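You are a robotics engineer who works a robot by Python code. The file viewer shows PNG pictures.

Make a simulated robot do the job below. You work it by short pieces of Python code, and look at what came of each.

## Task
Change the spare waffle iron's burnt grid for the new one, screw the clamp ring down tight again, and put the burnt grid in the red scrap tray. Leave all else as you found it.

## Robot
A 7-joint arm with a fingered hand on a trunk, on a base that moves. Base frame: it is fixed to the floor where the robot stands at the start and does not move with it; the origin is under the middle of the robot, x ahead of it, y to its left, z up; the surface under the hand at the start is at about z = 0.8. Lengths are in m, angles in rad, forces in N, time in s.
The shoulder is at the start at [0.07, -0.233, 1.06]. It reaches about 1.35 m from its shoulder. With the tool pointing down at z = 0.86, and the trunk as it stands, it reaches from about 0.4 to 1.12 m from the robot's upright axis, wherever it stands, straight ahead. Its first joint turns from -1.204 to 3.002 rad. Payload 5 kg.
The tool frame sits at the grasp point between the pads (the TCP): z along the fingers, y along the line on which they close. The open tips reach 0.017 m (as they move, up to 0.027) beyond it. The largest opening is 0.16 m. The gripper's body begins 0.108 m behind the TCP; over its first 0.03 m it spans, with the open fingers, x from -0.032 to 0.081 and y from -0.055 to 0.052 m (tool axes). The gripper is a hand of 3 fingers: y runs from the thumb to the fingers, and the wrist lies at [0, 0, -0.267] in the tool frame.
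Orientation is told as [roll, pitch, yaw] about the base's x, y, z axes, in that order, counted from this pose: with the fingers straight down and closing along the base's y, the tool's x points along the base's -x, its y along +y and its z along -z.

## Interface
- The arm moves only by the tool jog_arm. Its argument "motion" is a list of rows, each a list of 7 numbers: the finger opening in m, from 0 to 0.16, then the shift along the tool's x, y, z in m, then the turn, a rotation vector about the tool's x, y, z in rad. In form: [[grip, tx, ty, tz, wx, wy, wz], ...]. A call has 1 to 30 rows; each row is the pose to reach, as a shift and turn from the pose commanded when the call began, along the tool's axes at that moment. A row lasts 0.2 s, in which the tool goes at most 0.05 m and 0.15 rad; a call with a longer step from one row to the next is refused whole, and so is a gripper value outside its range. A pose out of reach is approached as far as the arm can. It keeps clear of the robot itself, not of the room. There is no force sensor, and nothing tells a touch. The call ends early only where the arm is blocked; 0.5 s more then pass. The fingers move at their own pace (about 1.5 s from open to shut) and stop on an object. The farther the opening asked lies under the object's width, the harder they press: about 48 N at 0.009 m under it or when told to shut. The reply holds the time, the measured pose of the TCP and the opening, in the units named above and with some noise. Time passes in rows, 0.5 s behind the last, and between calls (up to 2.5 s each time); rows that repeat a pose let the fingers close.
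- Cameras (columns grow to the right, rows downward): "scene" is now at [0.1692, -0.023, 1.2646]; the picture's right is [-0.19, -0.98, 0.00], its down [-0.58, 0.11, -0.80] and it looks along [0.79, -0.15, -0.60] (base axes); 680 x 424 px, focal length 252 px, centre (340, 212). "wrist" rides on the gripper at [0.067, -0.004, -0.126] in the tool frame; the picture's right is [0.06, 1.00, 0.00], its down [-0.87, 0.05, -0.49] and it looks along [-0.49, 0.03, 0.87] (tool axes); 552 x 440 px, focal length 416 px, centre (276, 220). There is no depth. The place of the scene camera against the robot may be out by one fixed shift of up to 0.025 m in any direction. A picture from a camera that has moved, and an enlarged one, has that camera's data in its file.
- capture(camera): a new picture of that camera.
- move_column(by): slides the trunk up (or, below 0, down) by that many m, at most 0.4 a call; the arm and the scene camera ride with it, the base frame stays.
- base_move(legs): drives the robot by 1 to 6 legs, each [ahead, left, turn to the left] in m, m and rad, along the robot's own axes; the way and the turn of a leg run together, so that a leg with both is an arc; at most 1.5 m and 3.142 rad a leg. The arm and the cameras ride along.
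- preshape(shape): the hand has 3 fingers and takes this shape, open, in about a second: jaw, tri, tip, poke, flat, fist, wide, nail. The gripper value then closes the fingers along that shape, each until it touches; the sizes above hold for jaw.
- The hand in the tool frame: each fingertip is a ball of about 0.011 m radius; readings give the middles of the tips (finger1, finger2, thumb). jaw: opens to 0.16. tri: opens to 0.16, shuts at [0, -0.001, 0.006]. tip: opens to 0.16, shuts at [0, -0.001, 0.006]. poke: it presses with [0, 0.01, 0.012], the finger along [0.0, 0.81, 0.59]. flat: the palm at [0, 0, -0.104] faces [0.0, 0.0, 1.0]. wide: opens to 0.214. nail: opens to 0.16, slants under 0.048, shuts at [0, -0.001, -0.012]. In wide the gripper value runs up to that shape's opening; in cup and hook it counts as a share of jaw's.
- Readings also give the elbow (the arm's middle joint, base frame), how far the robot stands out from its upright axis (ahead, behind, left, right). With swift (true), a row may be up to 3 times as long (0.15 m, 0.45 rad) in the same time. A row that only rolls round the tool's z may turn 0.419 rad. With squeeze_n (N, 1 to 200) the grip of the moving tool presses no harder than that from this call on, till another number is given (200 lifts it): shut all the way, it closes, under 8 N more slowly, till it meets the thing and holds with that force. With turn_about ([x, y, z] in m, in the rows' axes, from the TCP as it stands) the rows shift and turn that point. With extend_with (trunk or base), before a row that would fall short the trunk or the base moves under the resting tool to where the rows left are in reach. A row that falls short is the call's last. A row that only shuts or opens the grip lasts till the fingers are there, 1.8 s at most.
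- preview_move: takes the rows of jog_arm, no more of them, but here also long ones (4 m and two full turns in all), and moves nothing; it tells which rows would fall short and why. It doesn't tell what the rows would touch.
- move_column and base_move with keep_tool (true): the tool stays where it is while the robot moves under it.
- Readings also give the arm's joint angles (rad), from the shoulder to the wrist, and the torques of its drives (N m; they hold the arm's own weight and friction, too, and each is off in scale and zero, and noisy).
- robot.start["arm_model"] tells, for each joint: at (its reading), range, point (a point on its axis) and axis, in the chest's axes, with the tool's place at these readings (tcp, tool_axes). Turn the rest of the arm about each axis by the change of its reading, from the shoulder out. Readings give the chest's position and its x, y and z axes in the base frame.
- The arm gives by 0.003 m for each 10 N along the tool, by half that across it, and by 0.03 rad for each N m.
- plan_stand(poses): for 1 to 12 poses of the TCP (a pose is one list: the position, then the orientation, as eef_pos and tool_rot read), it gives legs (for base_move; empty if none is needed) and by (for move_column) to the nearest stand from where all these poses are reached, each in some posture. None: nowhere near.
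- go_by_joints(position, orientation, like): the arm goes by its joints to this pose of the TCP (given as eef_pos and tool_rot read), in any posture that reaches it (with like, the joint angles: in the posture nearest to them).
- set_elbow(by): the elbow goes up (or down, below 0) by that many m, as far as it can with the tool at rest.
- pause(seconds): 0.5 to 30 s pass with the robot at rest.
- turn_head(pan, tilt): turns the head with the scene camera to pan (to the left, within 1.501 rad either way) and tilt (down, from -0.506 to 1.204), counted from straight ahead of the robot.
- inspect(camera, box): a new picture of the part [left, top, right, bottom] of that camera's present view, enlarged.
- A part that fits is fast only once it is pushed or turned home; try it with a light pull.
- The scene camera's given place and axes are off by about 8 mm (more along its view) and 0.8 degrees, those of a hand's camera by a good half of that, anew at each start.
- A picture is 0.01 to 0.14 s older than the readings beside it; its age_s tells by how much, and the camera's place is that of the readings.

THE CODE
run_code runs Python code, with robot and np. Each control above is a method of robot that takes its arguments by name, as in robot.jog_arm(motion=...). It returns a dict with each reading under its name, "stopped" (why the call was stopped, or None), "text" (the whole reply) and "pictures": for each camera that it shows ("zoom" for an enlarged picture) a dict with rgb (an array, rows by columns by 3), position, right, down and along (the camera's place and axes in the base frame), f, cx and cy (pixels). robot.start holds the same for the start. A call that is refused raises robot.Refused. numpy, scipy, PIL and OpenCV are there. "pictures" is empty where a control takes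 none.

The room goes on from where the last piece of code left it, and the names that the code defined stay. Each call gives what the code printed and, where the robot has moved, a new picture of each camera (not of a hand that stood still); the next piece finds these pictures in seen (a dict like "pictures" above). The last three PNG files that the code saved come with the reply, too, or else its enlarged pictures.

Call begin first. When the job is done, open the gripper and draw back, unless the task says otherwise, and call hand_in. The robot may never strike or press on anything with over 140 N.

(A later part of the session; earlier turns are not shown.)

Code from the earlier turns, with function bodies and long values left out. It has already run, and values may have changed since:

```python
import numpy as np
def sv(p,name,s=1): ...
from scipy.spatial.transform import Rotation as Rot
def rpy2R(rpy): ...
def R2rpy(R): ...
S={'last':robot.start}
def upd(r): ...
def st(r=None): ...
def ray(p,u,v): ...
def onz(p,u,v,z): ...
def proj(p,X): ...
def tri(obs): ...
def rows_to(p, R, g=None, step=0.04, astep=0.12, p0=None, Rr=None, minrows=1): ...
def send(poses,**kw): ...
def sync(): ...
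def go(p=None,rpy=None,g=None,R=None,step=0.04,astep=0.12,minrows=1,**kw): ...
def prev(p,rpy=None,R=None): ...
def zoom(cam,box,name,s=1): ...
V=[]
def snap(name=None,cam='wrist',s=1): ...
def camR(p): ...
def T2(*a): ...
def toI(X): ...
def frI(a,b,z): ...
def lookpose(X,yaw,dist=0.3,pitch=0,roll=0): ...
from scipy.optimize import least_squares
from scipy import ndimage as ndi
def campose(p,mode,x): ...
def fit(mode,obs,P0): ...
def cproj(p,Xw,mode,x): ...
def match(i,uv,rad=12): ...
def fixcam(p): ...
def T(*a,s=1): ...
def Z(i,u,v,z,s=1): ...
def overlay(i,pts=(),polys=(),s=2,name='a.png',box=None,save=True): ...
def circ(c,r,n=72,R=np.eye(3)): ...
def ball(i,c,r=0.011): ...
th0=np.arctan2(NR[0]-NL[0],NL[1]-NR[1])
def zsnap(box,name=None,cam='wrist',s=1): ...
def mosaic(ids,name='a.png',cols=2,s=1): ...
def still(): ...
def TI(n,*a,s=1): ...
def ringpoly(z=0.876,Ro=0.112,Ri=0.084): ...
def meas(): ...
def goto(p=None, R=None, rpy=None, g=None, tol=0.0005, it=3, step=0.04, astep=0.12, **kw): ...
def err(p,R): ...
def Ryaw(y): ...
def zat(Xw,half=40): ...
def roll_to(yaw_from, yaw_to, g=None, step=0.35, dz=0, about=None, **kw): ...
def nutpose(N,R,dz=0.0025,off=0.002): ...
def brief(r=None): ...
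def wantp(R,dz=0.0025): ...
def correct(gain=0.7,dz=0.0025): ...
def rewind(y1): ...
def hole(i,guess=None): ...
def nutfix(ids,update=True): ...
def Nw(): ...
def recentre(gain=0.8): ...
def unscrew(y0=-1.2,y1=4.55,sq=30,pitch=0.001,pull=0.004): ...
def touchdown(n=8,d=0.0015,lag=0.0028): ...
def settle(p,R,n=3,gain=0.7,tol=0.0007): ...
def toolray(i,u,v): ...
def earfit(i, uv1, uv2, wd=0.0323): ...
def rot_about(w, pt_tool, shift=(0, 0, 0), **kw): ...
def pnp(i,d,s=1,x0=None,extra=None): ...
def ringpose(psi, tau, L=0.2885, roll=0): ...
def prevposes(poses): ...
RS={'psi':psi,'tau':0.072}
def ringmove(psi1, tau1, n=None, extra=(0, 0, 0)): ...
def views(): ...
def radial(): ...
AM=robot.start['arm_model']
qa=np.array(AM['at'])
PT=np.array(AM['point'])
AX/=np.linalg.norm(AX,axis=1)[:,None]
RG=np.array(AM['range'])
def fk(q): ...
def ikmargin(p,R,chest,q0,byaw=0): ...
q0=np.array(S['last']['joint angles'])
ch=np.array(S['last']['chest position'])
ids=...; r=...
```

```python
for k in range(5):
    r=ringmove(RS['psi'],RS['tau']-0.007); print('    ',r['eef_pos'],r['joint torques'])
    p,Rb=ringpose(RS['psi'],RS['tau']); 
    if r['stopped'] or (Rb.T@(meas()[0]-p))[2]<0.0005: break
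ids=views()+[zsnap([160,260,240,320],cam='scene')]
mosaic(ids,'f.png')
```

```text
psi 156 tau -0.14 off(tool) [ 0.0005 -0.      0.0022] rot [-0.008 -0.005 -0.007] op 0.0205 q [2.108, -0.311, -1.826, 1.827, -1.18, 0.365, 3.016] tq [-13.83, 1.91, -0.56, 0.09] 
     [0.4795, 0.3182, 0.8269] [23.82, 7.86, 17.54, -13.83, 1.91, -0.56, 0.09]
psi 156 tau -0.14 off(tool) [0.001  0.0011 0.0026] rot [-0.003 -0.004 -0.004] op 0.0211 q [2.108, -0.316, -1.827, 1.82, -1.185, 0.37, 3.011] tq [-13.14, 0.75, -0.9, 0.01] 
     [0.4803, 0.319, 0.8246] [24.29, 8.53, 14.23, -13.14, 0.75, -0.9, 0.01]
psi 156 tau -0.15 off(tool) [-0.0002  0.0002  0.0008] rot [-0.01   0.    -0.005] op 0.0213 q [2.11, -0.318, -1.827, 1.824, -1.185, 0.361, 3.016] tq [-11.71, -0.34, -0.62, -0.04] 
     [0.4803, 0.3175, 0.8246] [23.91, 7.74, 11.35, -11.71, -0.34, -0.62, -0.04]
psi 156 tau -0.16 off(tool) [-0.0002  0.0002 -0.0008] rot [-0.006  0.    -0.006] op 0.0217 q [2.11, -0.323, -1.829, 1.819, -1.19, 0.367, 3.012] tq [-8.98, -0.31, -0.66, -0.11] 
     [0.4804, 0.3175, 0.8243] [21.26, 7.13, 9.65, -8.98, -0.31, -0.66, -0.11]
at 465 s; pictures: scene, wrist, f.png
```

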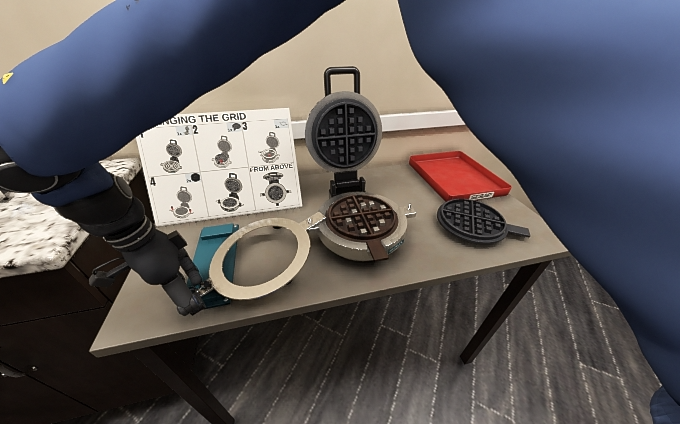

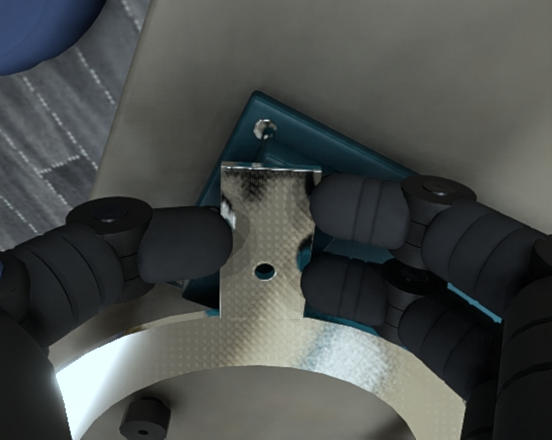

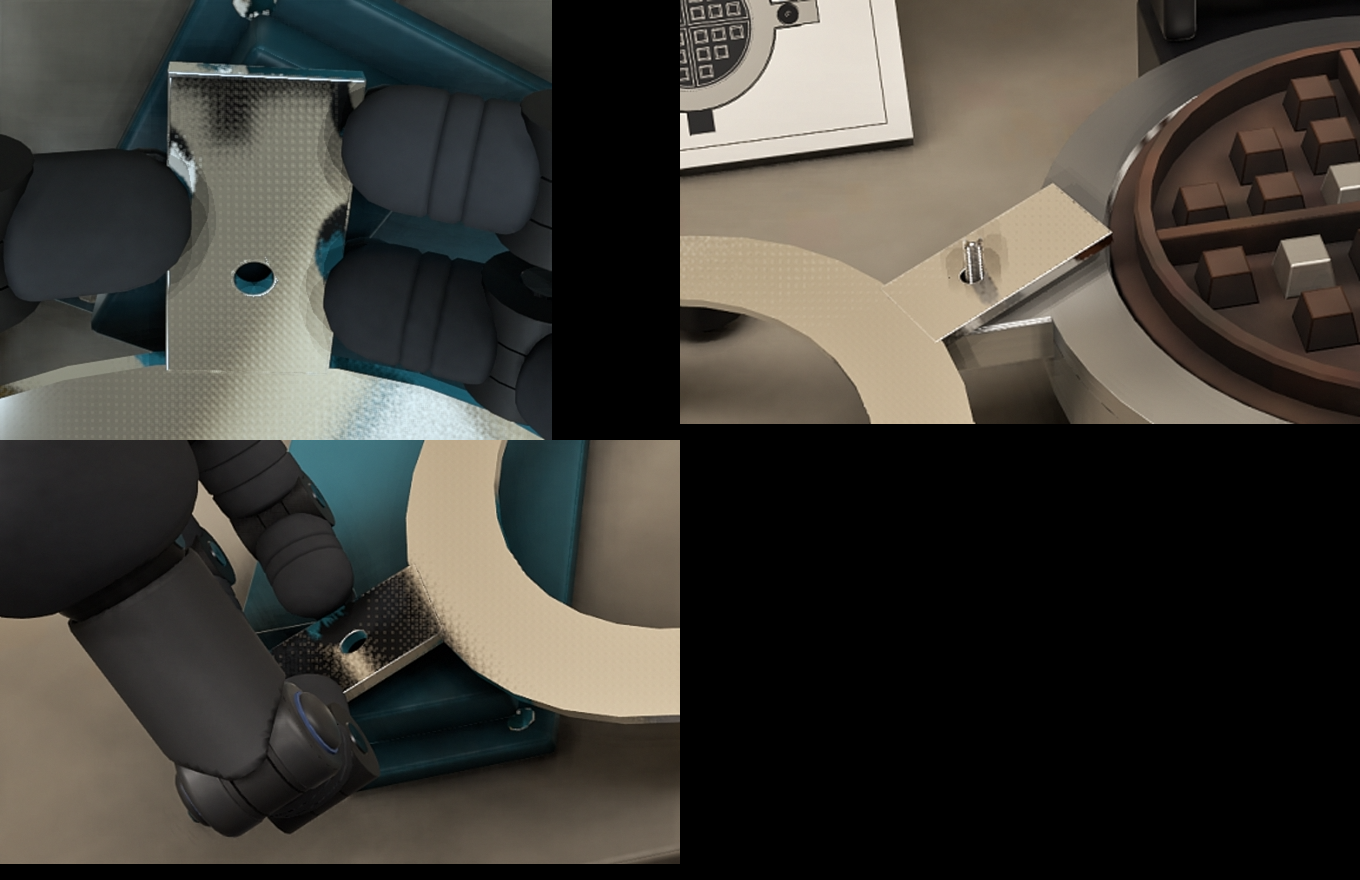

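```python
ringmove(RS['psi'],RS['tau']+0.011)
REST=meas(); RESTq=list(S['last']['joint angles']); print(REST[0],R2rpy(REST[1]))
for g in (0.026,0.034,0.046): go(g=g,minrows=2)
iRest=zsnap([136,130,416,354]); 
go(S['p']+[0,0,0.03],step=0.01); iRest2=snap(); 
go(S['p']+[0,0,0.1]); brief()
ids=[iRest,iRest2,zsnap([160,260,240,320],cam='scene'),zsnap([275,190,355,240],cam='scene')]
mosaic(ids,'f.png')
```

```text
psi 156 tau -0.15 off(tool) [-0.0002  0.0002  0.002 ] rot [-0.004 -0.011 -0.006] op 0.0216 q [2.11, -0.323, -1.829, 1.82, -1.19, 0.368, 3.012] tq [-10.95, -1.35, -0.7, -0.13] 
[0.4804 0.3175 0.8245] [ 0.003 -0.158 -0.891]
t 472.2 pos [0.4836, 0.3183, 0.9551] rot [0.0, -0.15, -0.898] op 0.0473 q7 2.93 tq [25.19, 11.44, 14.42, -17.76, -1.08, -0.62, -0.17]
at 472 s; pictures: scene, wrist, f.png
```

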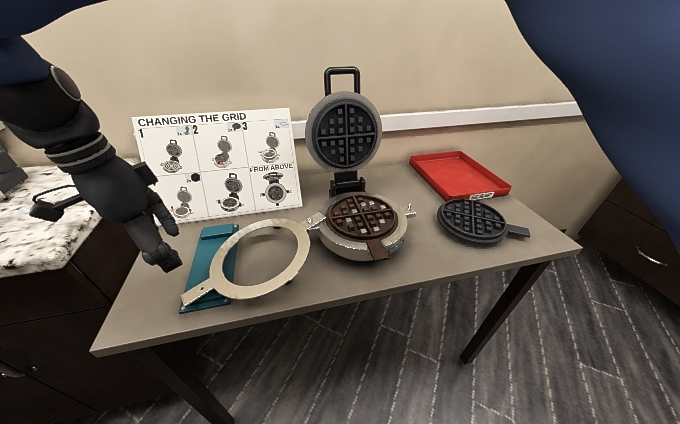

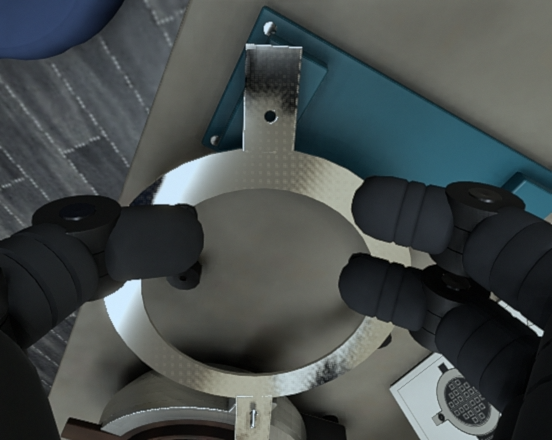

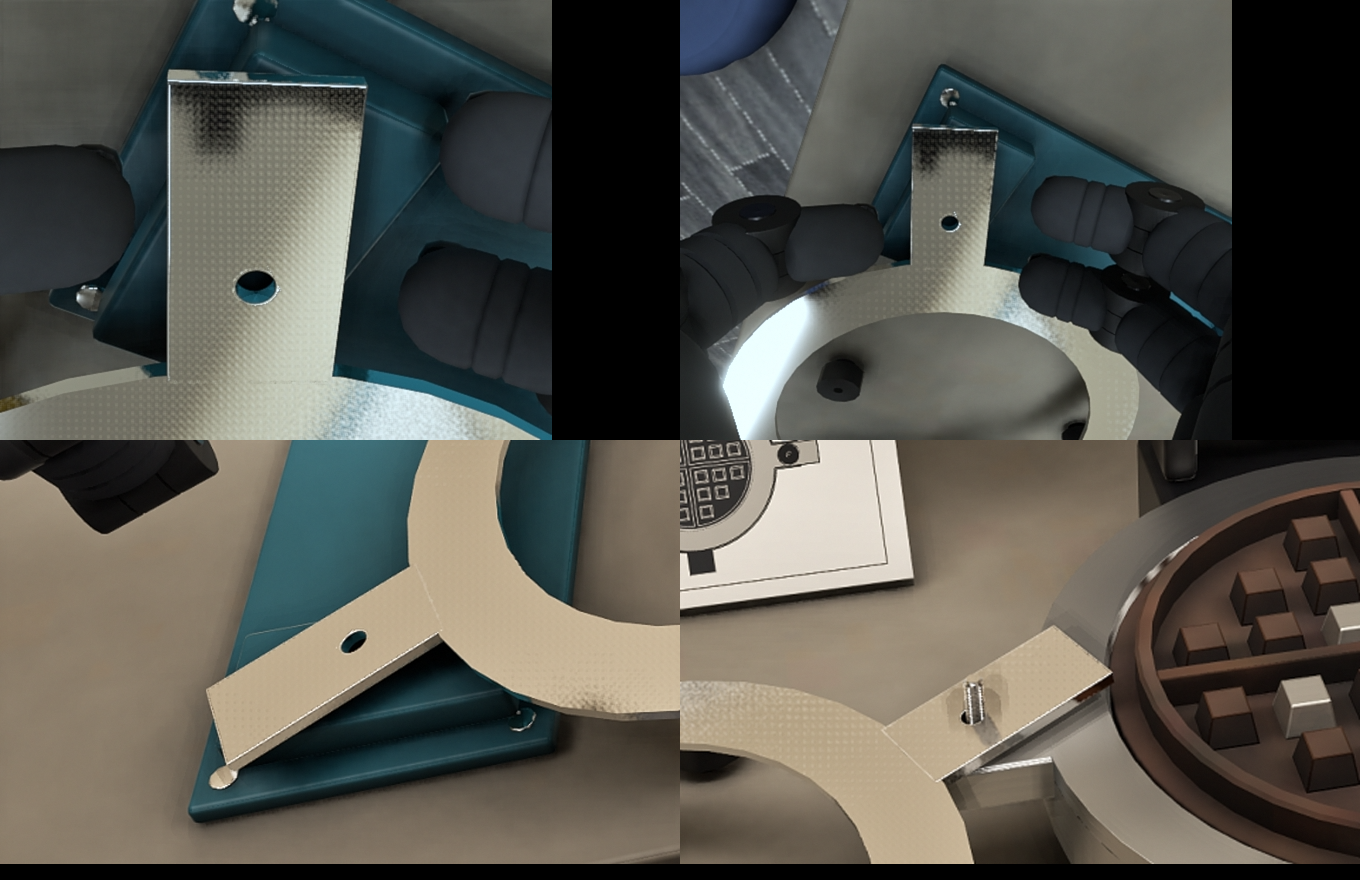

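```python
goto(frI(-0.12,0.25,1.02),Ryaw(0.0),it=1)
r=upd(robot.preshape(shape='wide')); S['g']=0.214; print(r['opening'],r['fingertips'])
for g in (0.195,0.175,0.165,0.2): 
    r=go(g=g,minrows=2,squeeze_n=200); print(g,r['opening'],r['fingertips'])
p,R=lookpose(frI(0,0.09,0.872),th0,0.26,0.51)
goto(p+[0,0,0.03],R,it=1); goto(p,R,it=1); brief()
a=snap(); b=zsnap([216,172,336,268],'f.png',s=2); print(a,b)
```

```text
0.2116 [[0.0152, 0.1142, -0.0085], [-0.0147, 0.1154, -0.009], [0.0002, -0.1181, -0.0158]]
0.195 0.1961 [[0.0156, 0.107, -0.0061], [-0.0144, 0.108, -0.006], [0.0006, -0.1097, -0.0071]]
0.175 0.1685 [[0.0145, 0.0979, 0.0018], [-0.0155, 0.0979, 0.0021], [0.0004, -0.0996, 0.0004]]
0.165 0.1631 [[0.0151, 0.0936, 0.0046], [-0.0148, 0.0931, 0.005], [-0.0005, -0.0937, 0.0039]]
0.2 0.1995 [[0.0151, 0.1111, -0.0086], [-0.0157, 0.1104, -0.0066], [0.0005, -0.1119, -0.0088]]
t 483.9 pos [0.6639, 0.0472, 0.9897] rot [-0.005, 0.513, 0.249] op 0.1994 q7 0.986 tq [32.9, 4.61, 9.68, -21.03, -1.18, -0.42, -0.2] 
204 205
at 484 s; pictures: scene, wrist, f.png
```

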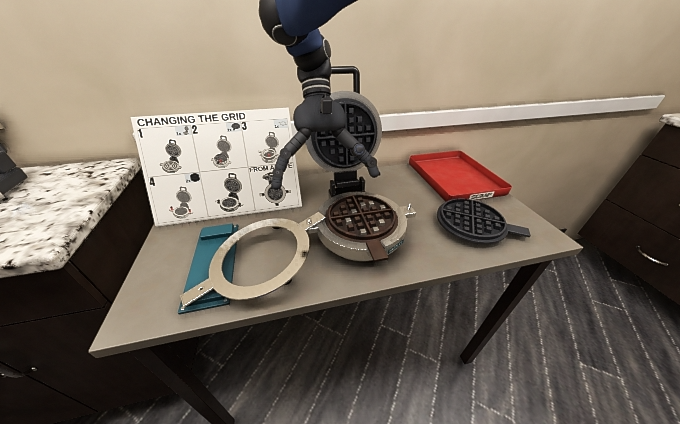

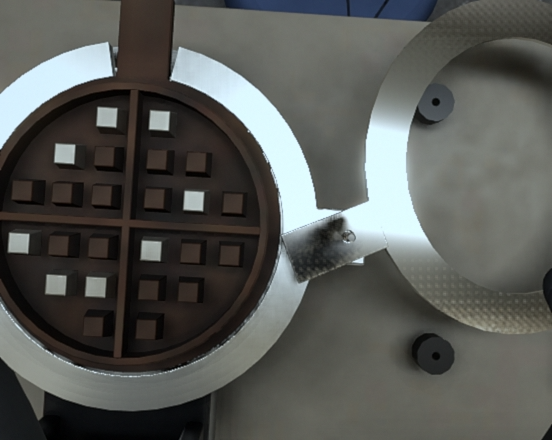

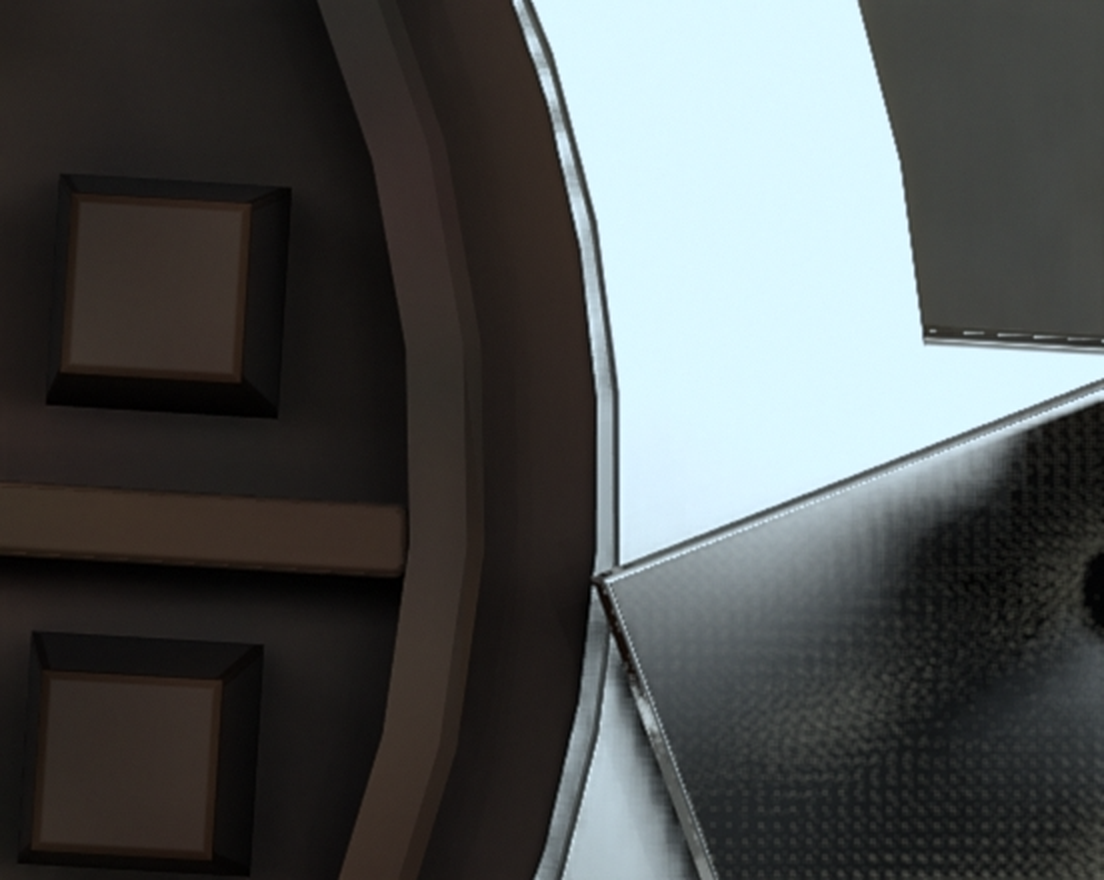

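```python
Rg=Ryaw(th0+0.7)
goto(frI(0,0,0.96),Ryaw(th0-0.7),it=1); goto(frI(0,0,0.93),Ryaw(th0-0.7),it=1,step=0.02); brief(); g1=snap()
sync(); roll_to(th0-0.7,th0+1.2,step=0.3); g2=snap(); roll_to(th0+1.2,th0+0.7,step=0.3); g3=snap(); brief()
sv(V[g1],'f.png',2); sv(V[g2],'g.png',2); print(g1,g2,g3)
r=prevposes([(frI(0,0,0.96),Rg),(frI(0,-0.3,0.96),Rg),(frI(0.25,-0.443,0.93),Rg),(frI(0.25,-0.443,0.835),Rg)])
```

```text
t 486.8 pos [0.6871, -0.0371, 0.9288] rot [-0.001, 0.0, -0.448] op 0.1994 q7 1.969 tq [32.26, -5.46, 16.06, -15.45, 0.02, -0.83, -0.02] 
t 489.5 pos [0.6886, -0.0369, 0.9299] rot [0.004, -0.004, 0.945] op 0.1994 q7 0.597 tq [29.82, -5.61, 15.11, -16.36, -0.14, -0.69, -0.14] 
206 207 208
every row is in reach
fingertips at the last pose, as now bent (base frame): [[0.944, -0.355, 0.843], [0.963, -0.331, 0.842], [1.134, -0.473, 0.845]]
at 489 s; pictures: scene, wrist, f.png, g.png
```

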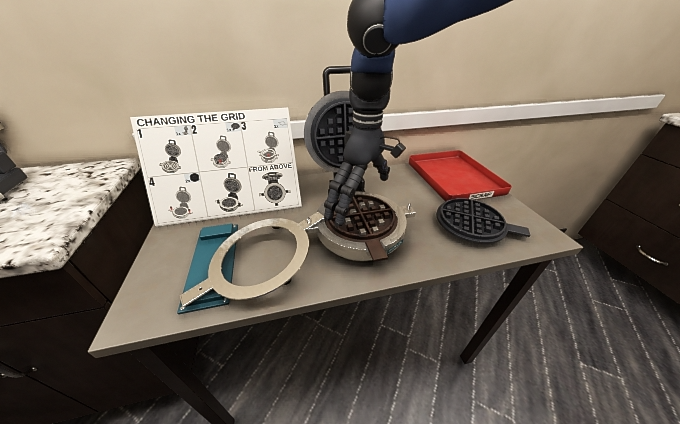

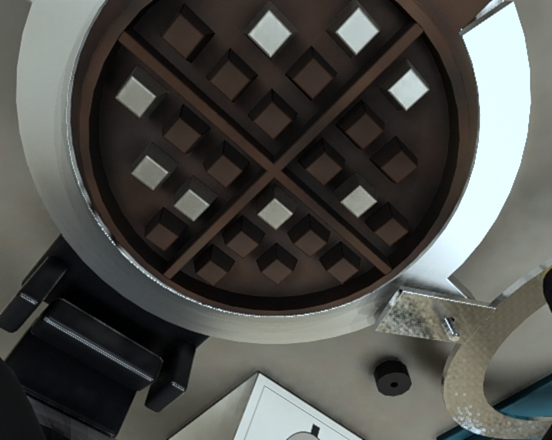

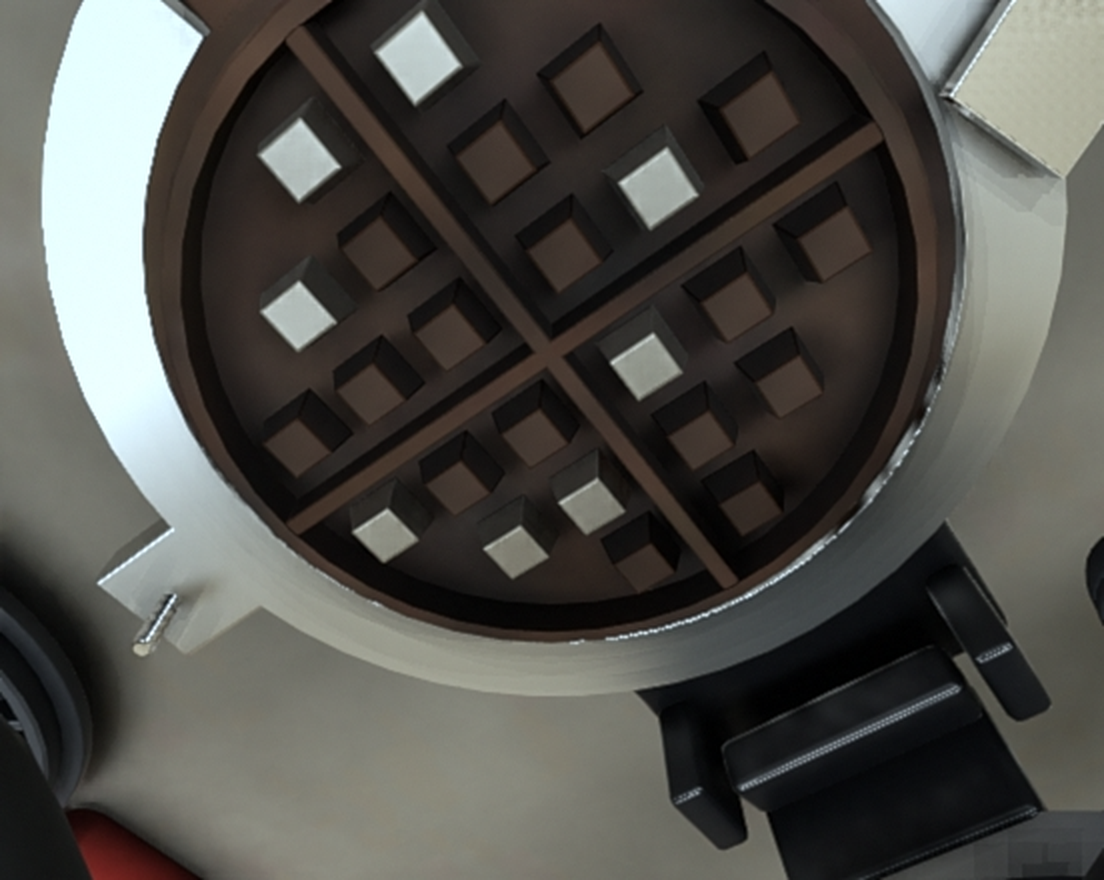

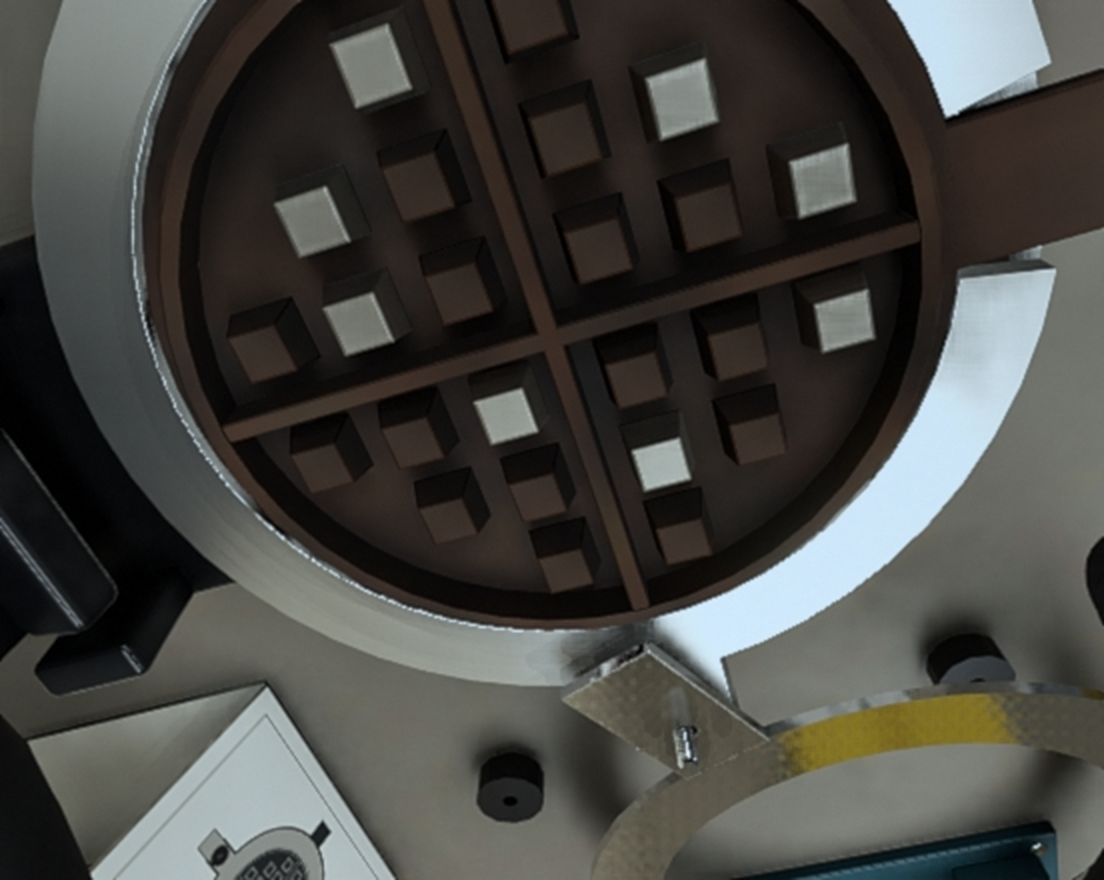

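```python
gcI=TI('centre',(206,548,353),(207,551,338),s=2)
rb=TI('back',(206,729,582),(207,227,435),s=2)
rl=TI('left',(206,878,137),(207,640,606),s=2)
rf=TI('front',(206,296,38),(207,918,233),s=2)
TI('notch-b',(206,209,35),(207,946,117),s=2)
TI('earcorner',(206,952,100),(207,651,652),s=2)
print('rib yaw',np.arctan2(*(rb-rf)[[1,0]]))
zt=gcI[2]
overlay(206,polys=[circ(gcI,0.082),circ(gcI,0.0865),circ(gcI-[0,0,0.011],0.094),circ(gcI-[0,0,0.011],0.0865),circ(gcI-[0,0,0.012],0.117)],s=2.4,name='f.png')
```

```text
centre [ 0.6882 -0.0386  0.8786] I: [-2.200e-03 -1.000e-04  8.786e-01] 0.2
back [ 0.769  -0.0184  0.8793] I: [ 8.110e-02 -2.000e-04  8.793e-01] 1.0
left [0.6687 0.0418 0.8801] I: [-0.0015  0.0826  0.8801] 0.5
front [ 0.6079 -0.0586  0.8803] I: [-8.490e-02  1.000e-04  8.803e-01] 0.7
notch-b [ 0.5995 -0.0795  0.8653] I: [-0.0982 -0.0181  0.8653] 1.1
earcorner [0.6662 0.0554 0.884 ] I: [-6.00e-04  9.64e-02  8.84e-01] 0.8
rib yaw 0.24454045106026023
at 489 s; pictures: f.png
```

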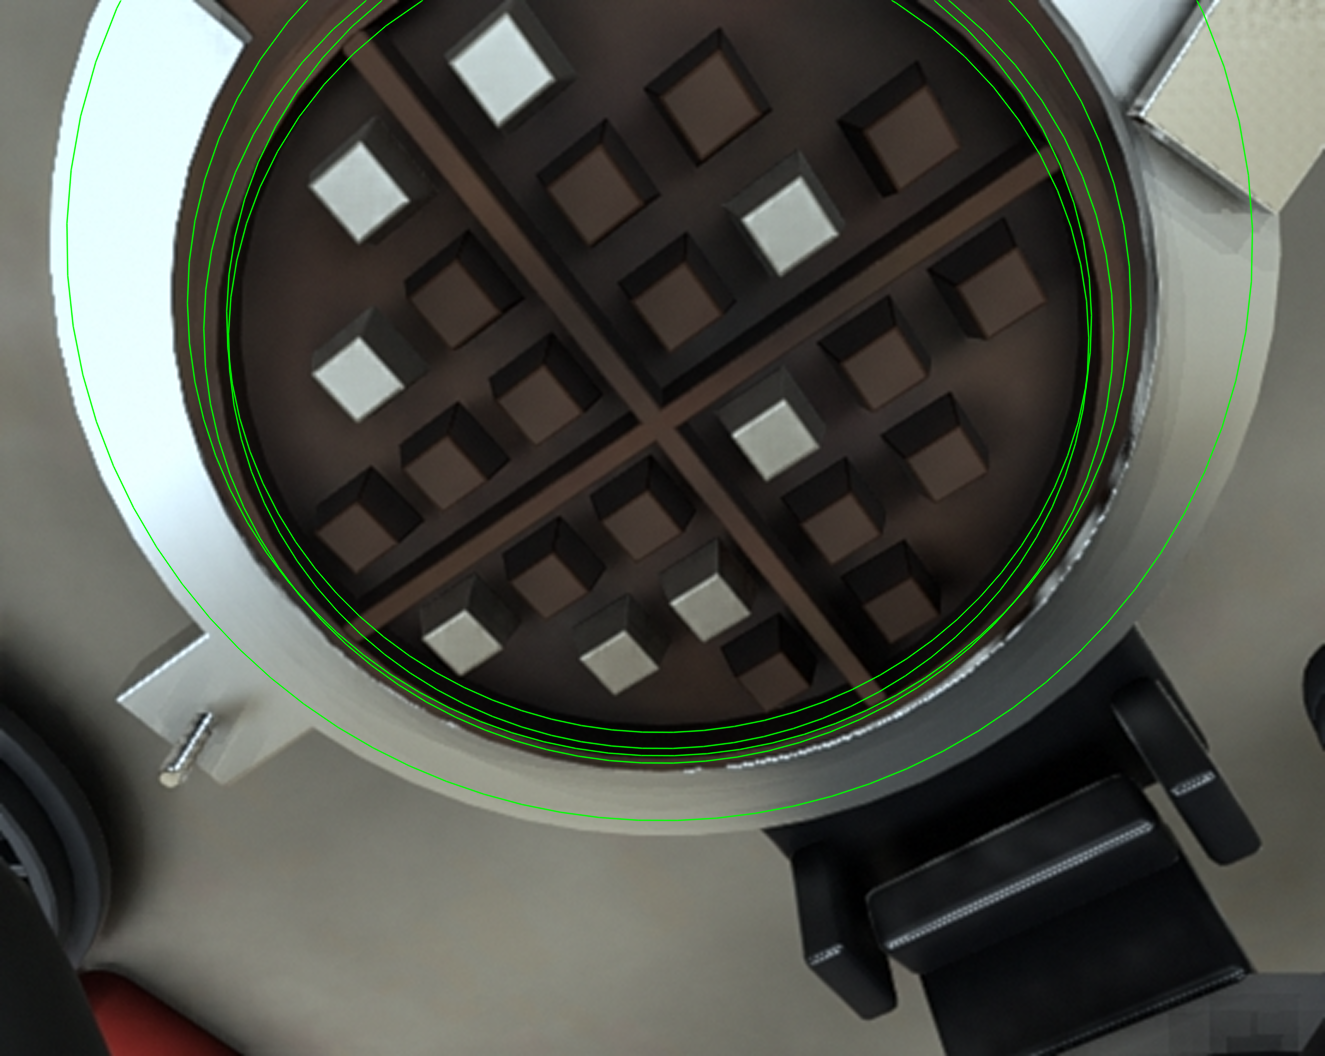

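```python
GC=np.array([0.6884,-0.0385,0.8795])
Rg=Ryaw(th0+0.7)
go(g=0.197,minrows=2)
PG=np.r_[GC[:2],0.8805]
goto(PG+[0,0,0.015],Rg,it=1,step=0.012); print(settle(PG+[0,0,0.015],Rg,2))
pm,Rm=meas(); go(S['p']+(PG-pm),step=0.005); print(settle(PG,Rg,2)); brief()
a=snap()
r=go(g=0.0,squeeze_n=35); r=go(minrows=3); brief(); print(r['fingertips'])
b=snap(); s1=zsnap([300,170,420,270],cam='scene')
go(S['p']+[0,0,0.007],step=0.002); brief(); print(S['last']['fingertips'])
c=snap(); s2=zsnap([300,170,420,270],cam='scene')
mosaic([b,s1,c,s2],'f.png',s=1.1); print(a,b,c)
```

```text
(array([-0.0001,  0.0006,  0.0006]), array([-0.003, -0.003,  0.006]))
(array([ 0.    ,  0.001 , -0.0004]), array([ 0.   ,  0.007, -0.004]))
t 495.1 pos [0.6884, -0.0375, 0.8801] rot [0.006, 0.004, 0.942] op 0.1968 q7 0.614 tq [31.64, -5.08, 15.55, -14.3, -0.29, -0.76, -0.06] 
t 497.4 pos [0.6869, -0.0363, 0.8837] rot [0.007, 0.002, 0.945] op 0.1551 q7 0.613 tq [27.96, -5.52, 9.23, -14.5, -1.5, -1.44, -0.1] 
[[0.0155, 0.0889, 0.0064], [-0.0145, 0.0874, 0.0046], [0.0002, -0.0977, 0.0016]]
t 498.5 pos [0.6879, -0.0369, 0.8841] rot [0.003, 0.001, 0.943] op 0.1547 q7 0.62 tq [34.5, -2.91, 14.26, -16.53, -3.01, -0.66, -0.02] 
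[[0.0145, 0.0888, 0.006], [-0.0145, 0.0874, 0.0046], [0.0002, -0.0977, 0.0016]]
209 210 212
at 498 s; pictures: scene, wrist, f.png
```

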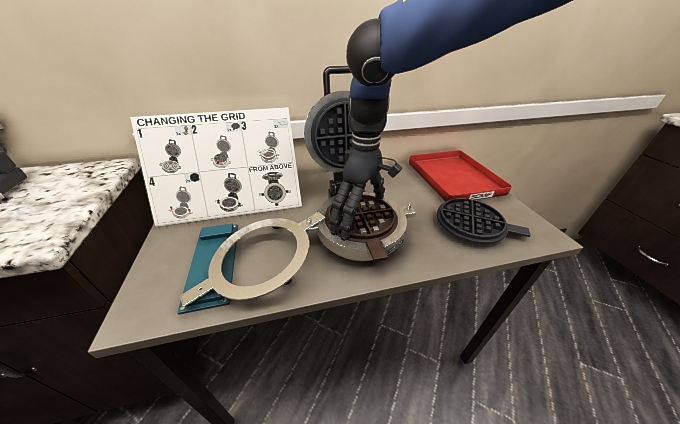

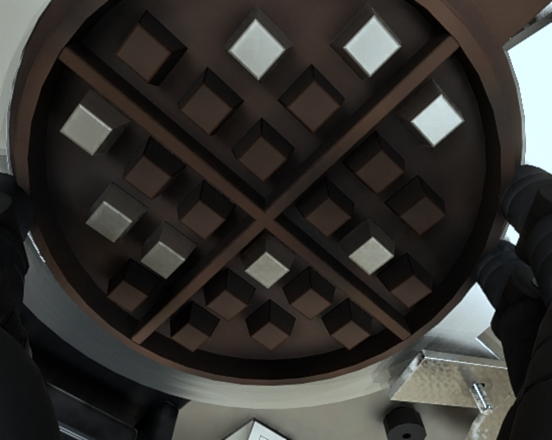

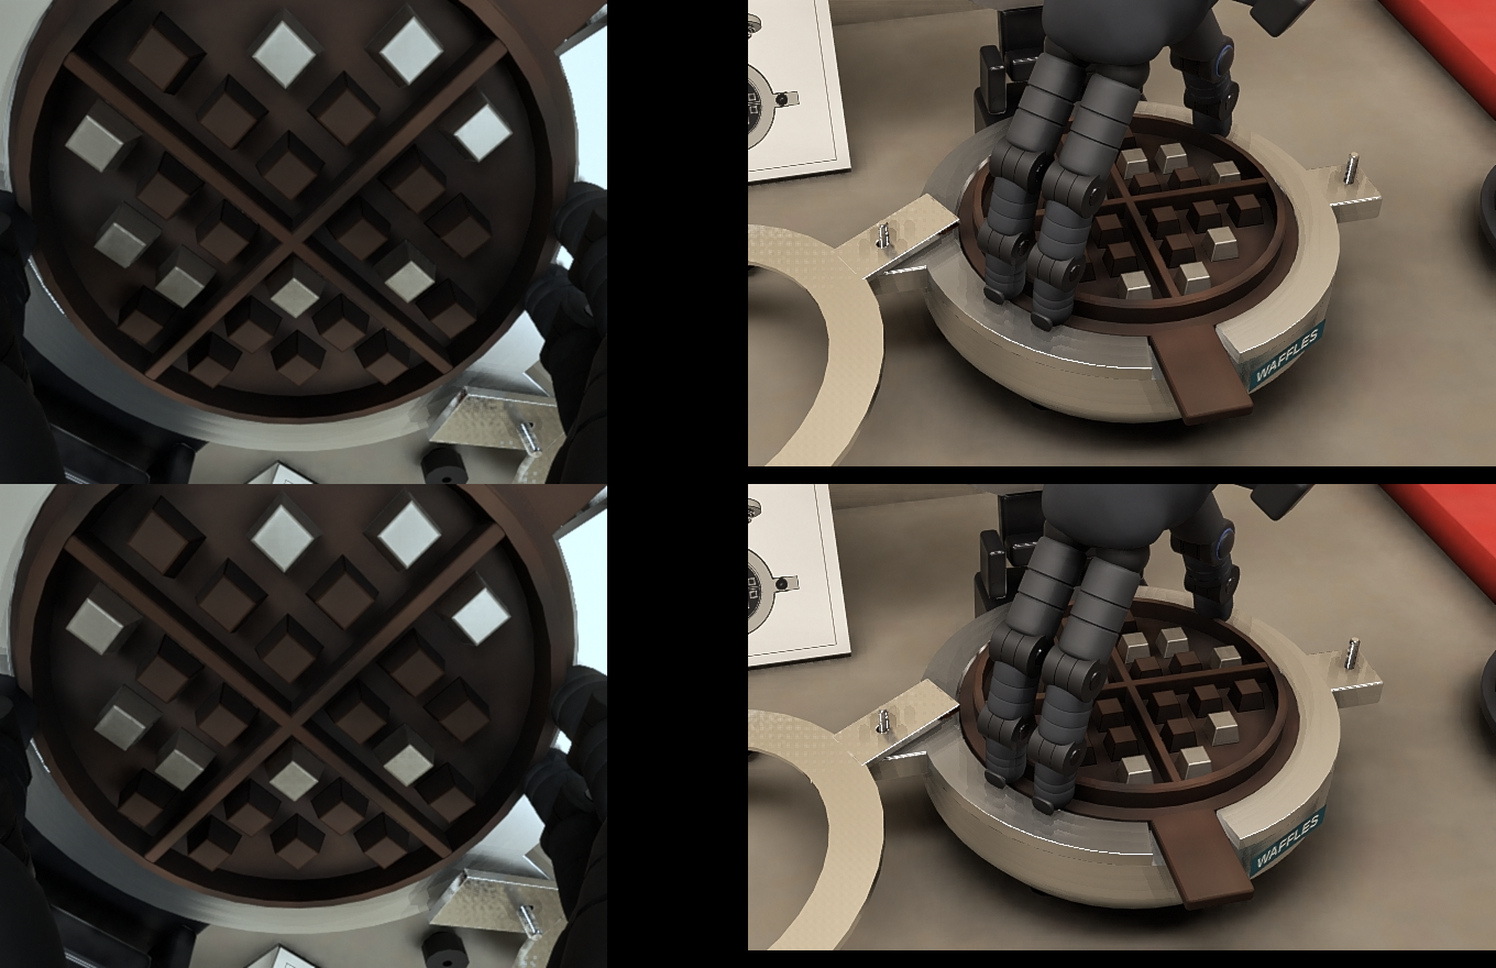

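```python
def whites(i):
    g=V[i]['rgb'][:,:,1].astype(float); m=ndi.binary_opening(g>95,iterations=2); lab,n=ndi.label(m); out=[]
    for j in range(1,n+1):
        a=lab==j
        if 700<a.sum()<2600:
            cy,cx=ndi.center_of_mass(a)
            if 40<cx<490 and cy<300: out.append((round(cx,1),round(cy,1)))
    return out
print(whites(210)); print(whites(212))
go(S['p']+S['R']@[0,0.003,0],minrows=2); brief()
for k in range(3):
    go(S['p']+[0,0,0.003],minrows=2); brief(); c=snap(); print(S['last']['fingertips'],whites(c))
s2=zsnap([300,170,420,270],cam='scene')
mosaic([c,s2],'f.png',s=1.1)
```

```text
[(np.float64(373.7), np.float64(45.6)), (np.float64(258.0), np.float64(49.0)), (np.float64(438.9), np.float64(120.1)), (np.float64(85.4), np.float64(129.8)), (np.float64(372.0), np.float64(255.7)), (np.float64(267.8), np.float64(270.4))]
[(np.float64(372.0), np.float64(45.4)), (np.float64(256.8), np.float64(48.8)), (np.float64(437.2), np.float64(119.9)), (np.float64(85.8), np.float64(128.9)), (np.float64(370.8), np.float64(255.4)), (np.float64(266.8), np.float64(269.8))]
t 499.3 pos [0.6826, -0.0326, 0.8925] rot [-0.037, -0.004, 0.935] op 0.1495 q7 0.653 tq [26.56, -1.38, 3.12, -21.76, -3.97, -2.6, -0.52] 
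t 499.9 pos [0.6833, -0.0325, 0.8945] rot [-0.037, -0.006, 0.93] op 0.1477 q7 0.654 tq [28.22, -1.23, 4.32, -22.34, -4.12, -2.81, -0.22] 
[[0.0149, 0.082, 0.0078], [-0.0155, 0.0818, 0.0054], [-0.0002, -0.0777, 0.0088]] [(np.float64(347.6), np.float64(43.2)), (np.float64(237.5), np.float64(46.4)), (np.float64(414.2), np.float64(115.8)), (np.float64(81.3), np.float64(121.5)), (np.float64(353.3), np.float64(247.8)), (np.float64(253.0), np.float64(258.9))]
t 500.6 pos [0.6828, -0.0327, 0.8951] rot [-0.028, -0.006, 0.929] op 0.1476 q7 0.651 tq [29.89, -0.42, 5.49, -22.95, -4.3, -2.66, -0.61] 
[[0.0151, 0.0809, 0.007], [-0.0155, 0.0818, 0.0054], [0.0009, -0.079, 0.0104]] [(np.float64(346.1), np.float64(43.6)), (np.float64(236.2), np.float64(47.3)), (np.float64(412.9), np.float64(116.0)), (np.float64(81.4), np.float64(122.4)), (np.float64(352.5), np.float64(248.0)), (np.float64(252.6), np.float64(259.0))]
t 501.4 pos [0.6835, -0.0334, 0.8979] rot [-0.021, -0.003, 0.924] op 0.1474 q7 0.649 tq [28.98, -1.27, 3.8, -23.7, -4.6, -3.04, -0.68] 
[[0.0151, 0.0809, 0.007], [-0.0155, 0.0818, 0.0054], [0.0003, -0.0746, 0.0101]] [(np.float64(344.5), np.float64(44.5)), (np.float64(235.9), np.float64(48.6)), (np.float64(411.6), np.float64(116.1)), (np.float64(84.4), np.float64(123.0)), (np.float64(352.4), np.float64(247.7)), (np.float64(253.1), np.float64(258.5))]
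at 501 s; pictures: scene, wrist, f.png
```

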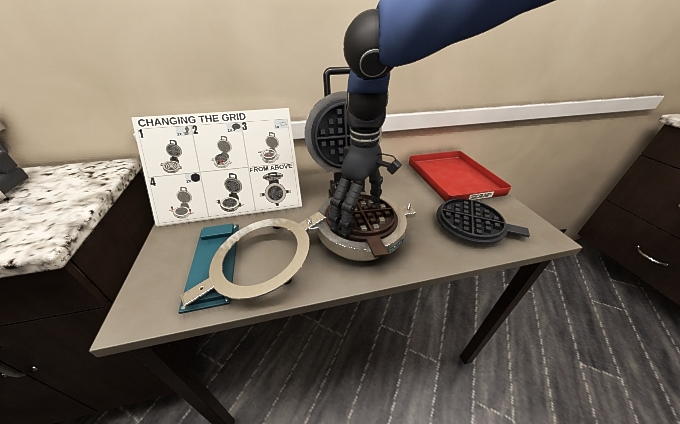

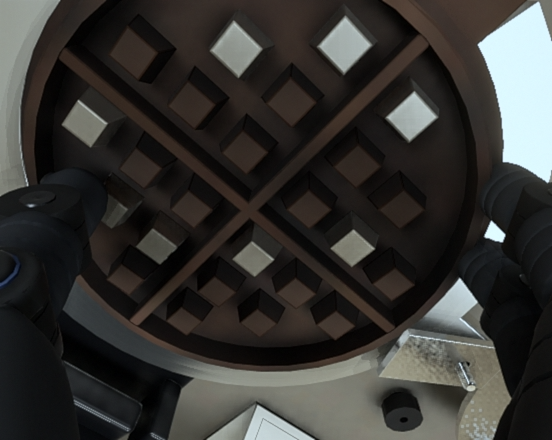

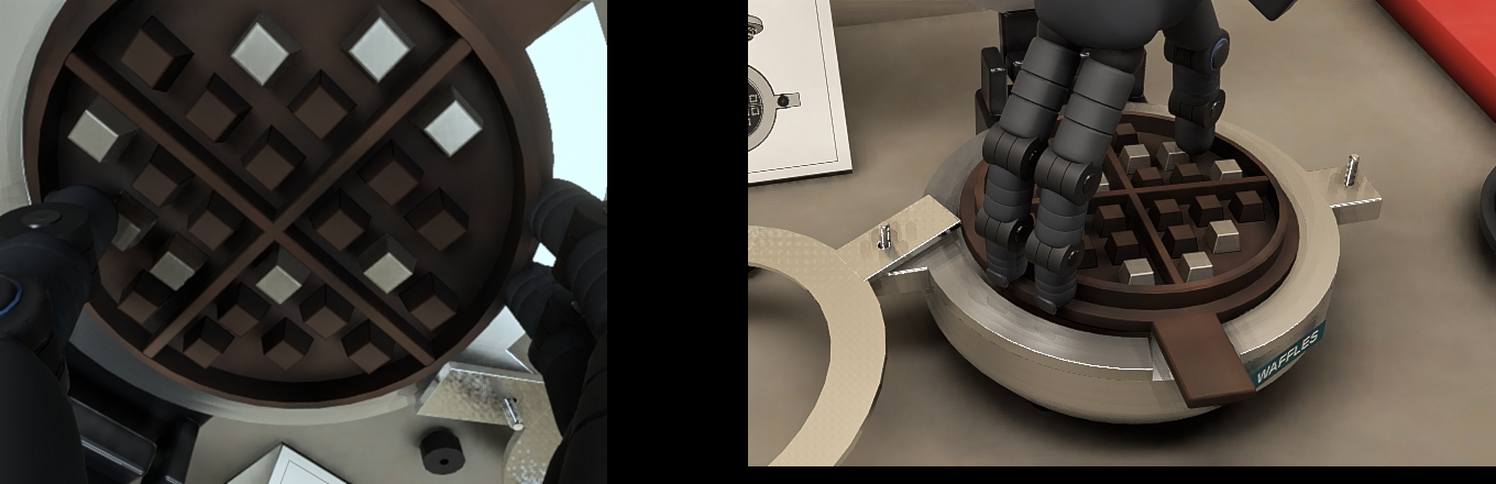

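```python
r=go(g=0.0,squeeze_n=8,minrows=2); brief()
r=go(g=0.165,minrows=2); brief()
go(S['p']+[0,0,0.008],g=0.195,minrows=3); brief()
go(S['p']+[0,0,0.025],step=0.01); brief()
c=snap(); s2=zsnap([300,170,420,270],cam='scene')
mosaic([c,s2],'f.png',s=1.1)
```

```text
t 502.3 pos [0.6843, -0.0341, 0.8957] rot [-0.011, 0.0, 0.93] op 0.151 q7 0.639 tq [33.12, -0.78, 8.65, -22.39, -4.75, -2.35, -0.43] 
t 507.7 pos [0.6821, -0.0339, 0.8969] rot [0.008, -0.001, 0.948] op 0.1582 q7 0.62 tq [32.84, -0.12, 6.51, -26.05, -4.96, -3.82, -0.17] 
t 508.8 pos [0.6855, -0.0372, 0.9038] rot [0.004, -0.001, 0.944] op 0.197 q7 0.614 tq [30.26, -5.28, 14.48, -16.78, -0.33, -0.68, 0.08] 
t 509.8 pos [0.6839, -0.0366, 0.9281] rot [0.004, -0.001, 0.944] op 0.1966 q7 0.609 tq [30.25, -5.36, 14.01, -16.96, -0.48, -0.57, -0.17]
at 510 s; pictures: scene, wrist, f.png
```

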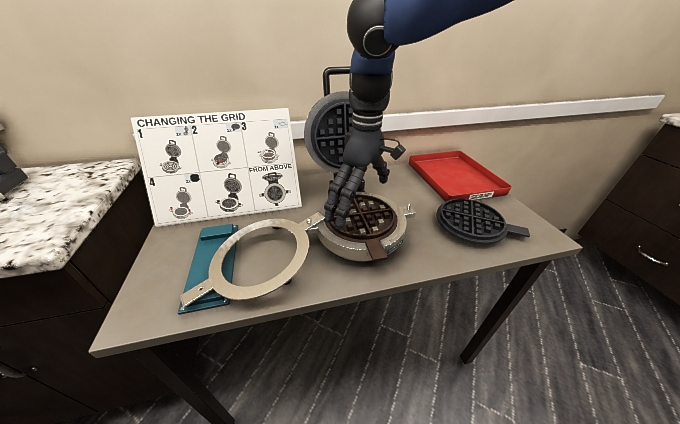

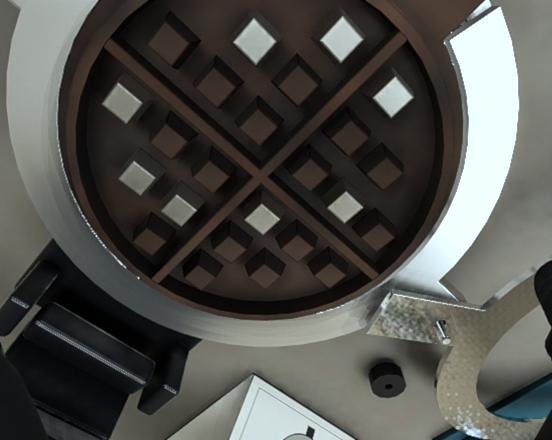

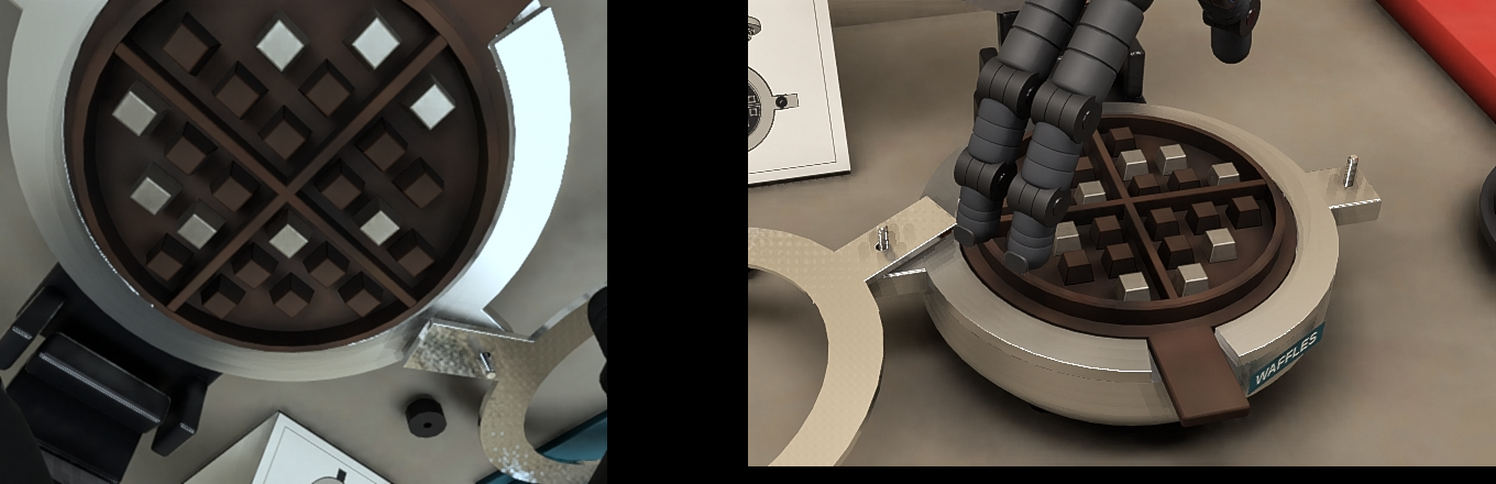

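```python
def tipsw():
    pm,Rm=meas(); return np.array([pm+Rm@np.array(t) for t in S['last']['fingertips']])
def tipinfo(C):
    t=tipsw(); print('   tips z',t[:,2].round(4),'r',np.linalg.norm(t[:,:2]-C[:2],axis=1).round(4),'tool y',[x[1] for x in S['last']['fingertips']])
def whites(i):
    g=V[i]['rgb'][:,:,1].astype(float); m=ndi.binary_opening(g>95,iterations=2); lab,n=ndi.label(m); out=[]
    for j in range(1,n+1):
        a=lab==j
        if 700<a.sum()<2600:
            cy,cx=ndi.center_of_mass(a)
            if 40<cx<490 and cy<300: out.append((round(float(cx),1),round(float(cy),1)))
    return out
c=snap(); print(Z(c,260,173,0.8795))
Rg2=Rg@Rot.from_rotvec([-0.02,0,0]).as_matrix()
PG=np.r_[GC[:2],0.8785]+Rg[:,1]*0.0015
goto(PG+[0,0,0.015],Rg2,it=1,step=0.012); print(settle(PG+[0,0,0.015],Rg2,2))
pm,Rm=meas(); go(S['p']+(PG-pm),step=0.005); print(settle(PG,Rg2,2)); brief(); tipinfo(GC)
r=go(g=0.0,squeeze_n=8); r=go(minrows=3); brief(); tipinfo(GC)
r=go(g=0.0,squeeze_n=16,minrows=4); brief(); tipinfo(GC)
b=snap(); s1=zsnap([300,170,420,270],cam='scene')
mosaic([b,s1],'f.png',s=1.1); print(whites(b))
```

```text
[ 0.68955127 -0.04125526  0.8795    ]
(array([ 0.0001,  0.0014, -0.0009]), array([-0.002,  0.001,  0.003]))
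(array([-0.0006,  0.0008,  0.0009]), array([-0.002,  0.001,  0.003]))
t 514.4 pos [0.6866, -0.0368, 0.8794] rot [0.02, 0.002, 0.949] op 0.1966 q7 0.607 tq [31.83, -4.4, 14.78, -15.0, -0.15, -0.66, 0.07] 
   tips z [0.8866 0.8865 0.8845] r [0.1111 0.1112 0.1066] tool y [0.1078, 0.1078, -0.1089]
t 516.8 pos [0.6874, -0.0372, 0.8816] rot [0.016, -0.002, 0.947] op 0.1577 q7 0.607 tq [28.83, -6.55, 11.0, -12.21, -0.23, -0.77, -0.09] 
   tips z [0.878  0.8785 0.8795] r [0.0916 0.0926 0.0987] tool y [0.0888, 0.0897, -0.1003]
t 517.6 pos [0.6872, -0.0376, 0.8823] rot [0.015, 0.0, 0.947] op 0.1572 q7 0.607 tq [27.65, -6.47, 11.85, -12.85, -0.11, -0.54, -0.03] 
   tips z [0.8786 0.8779 0.8802] r [0.0916 0.0927 0.0967] tool y [0.0888, 0.0898, -0.0982]
[(374.2, 53.8), (258.9, 56.2), (437.9, 127.9), (84.8, 135.0), (370.4, 261.3), (266.3, 275.6)]
at 518 s; pictures: scene, wrist, f.png
```

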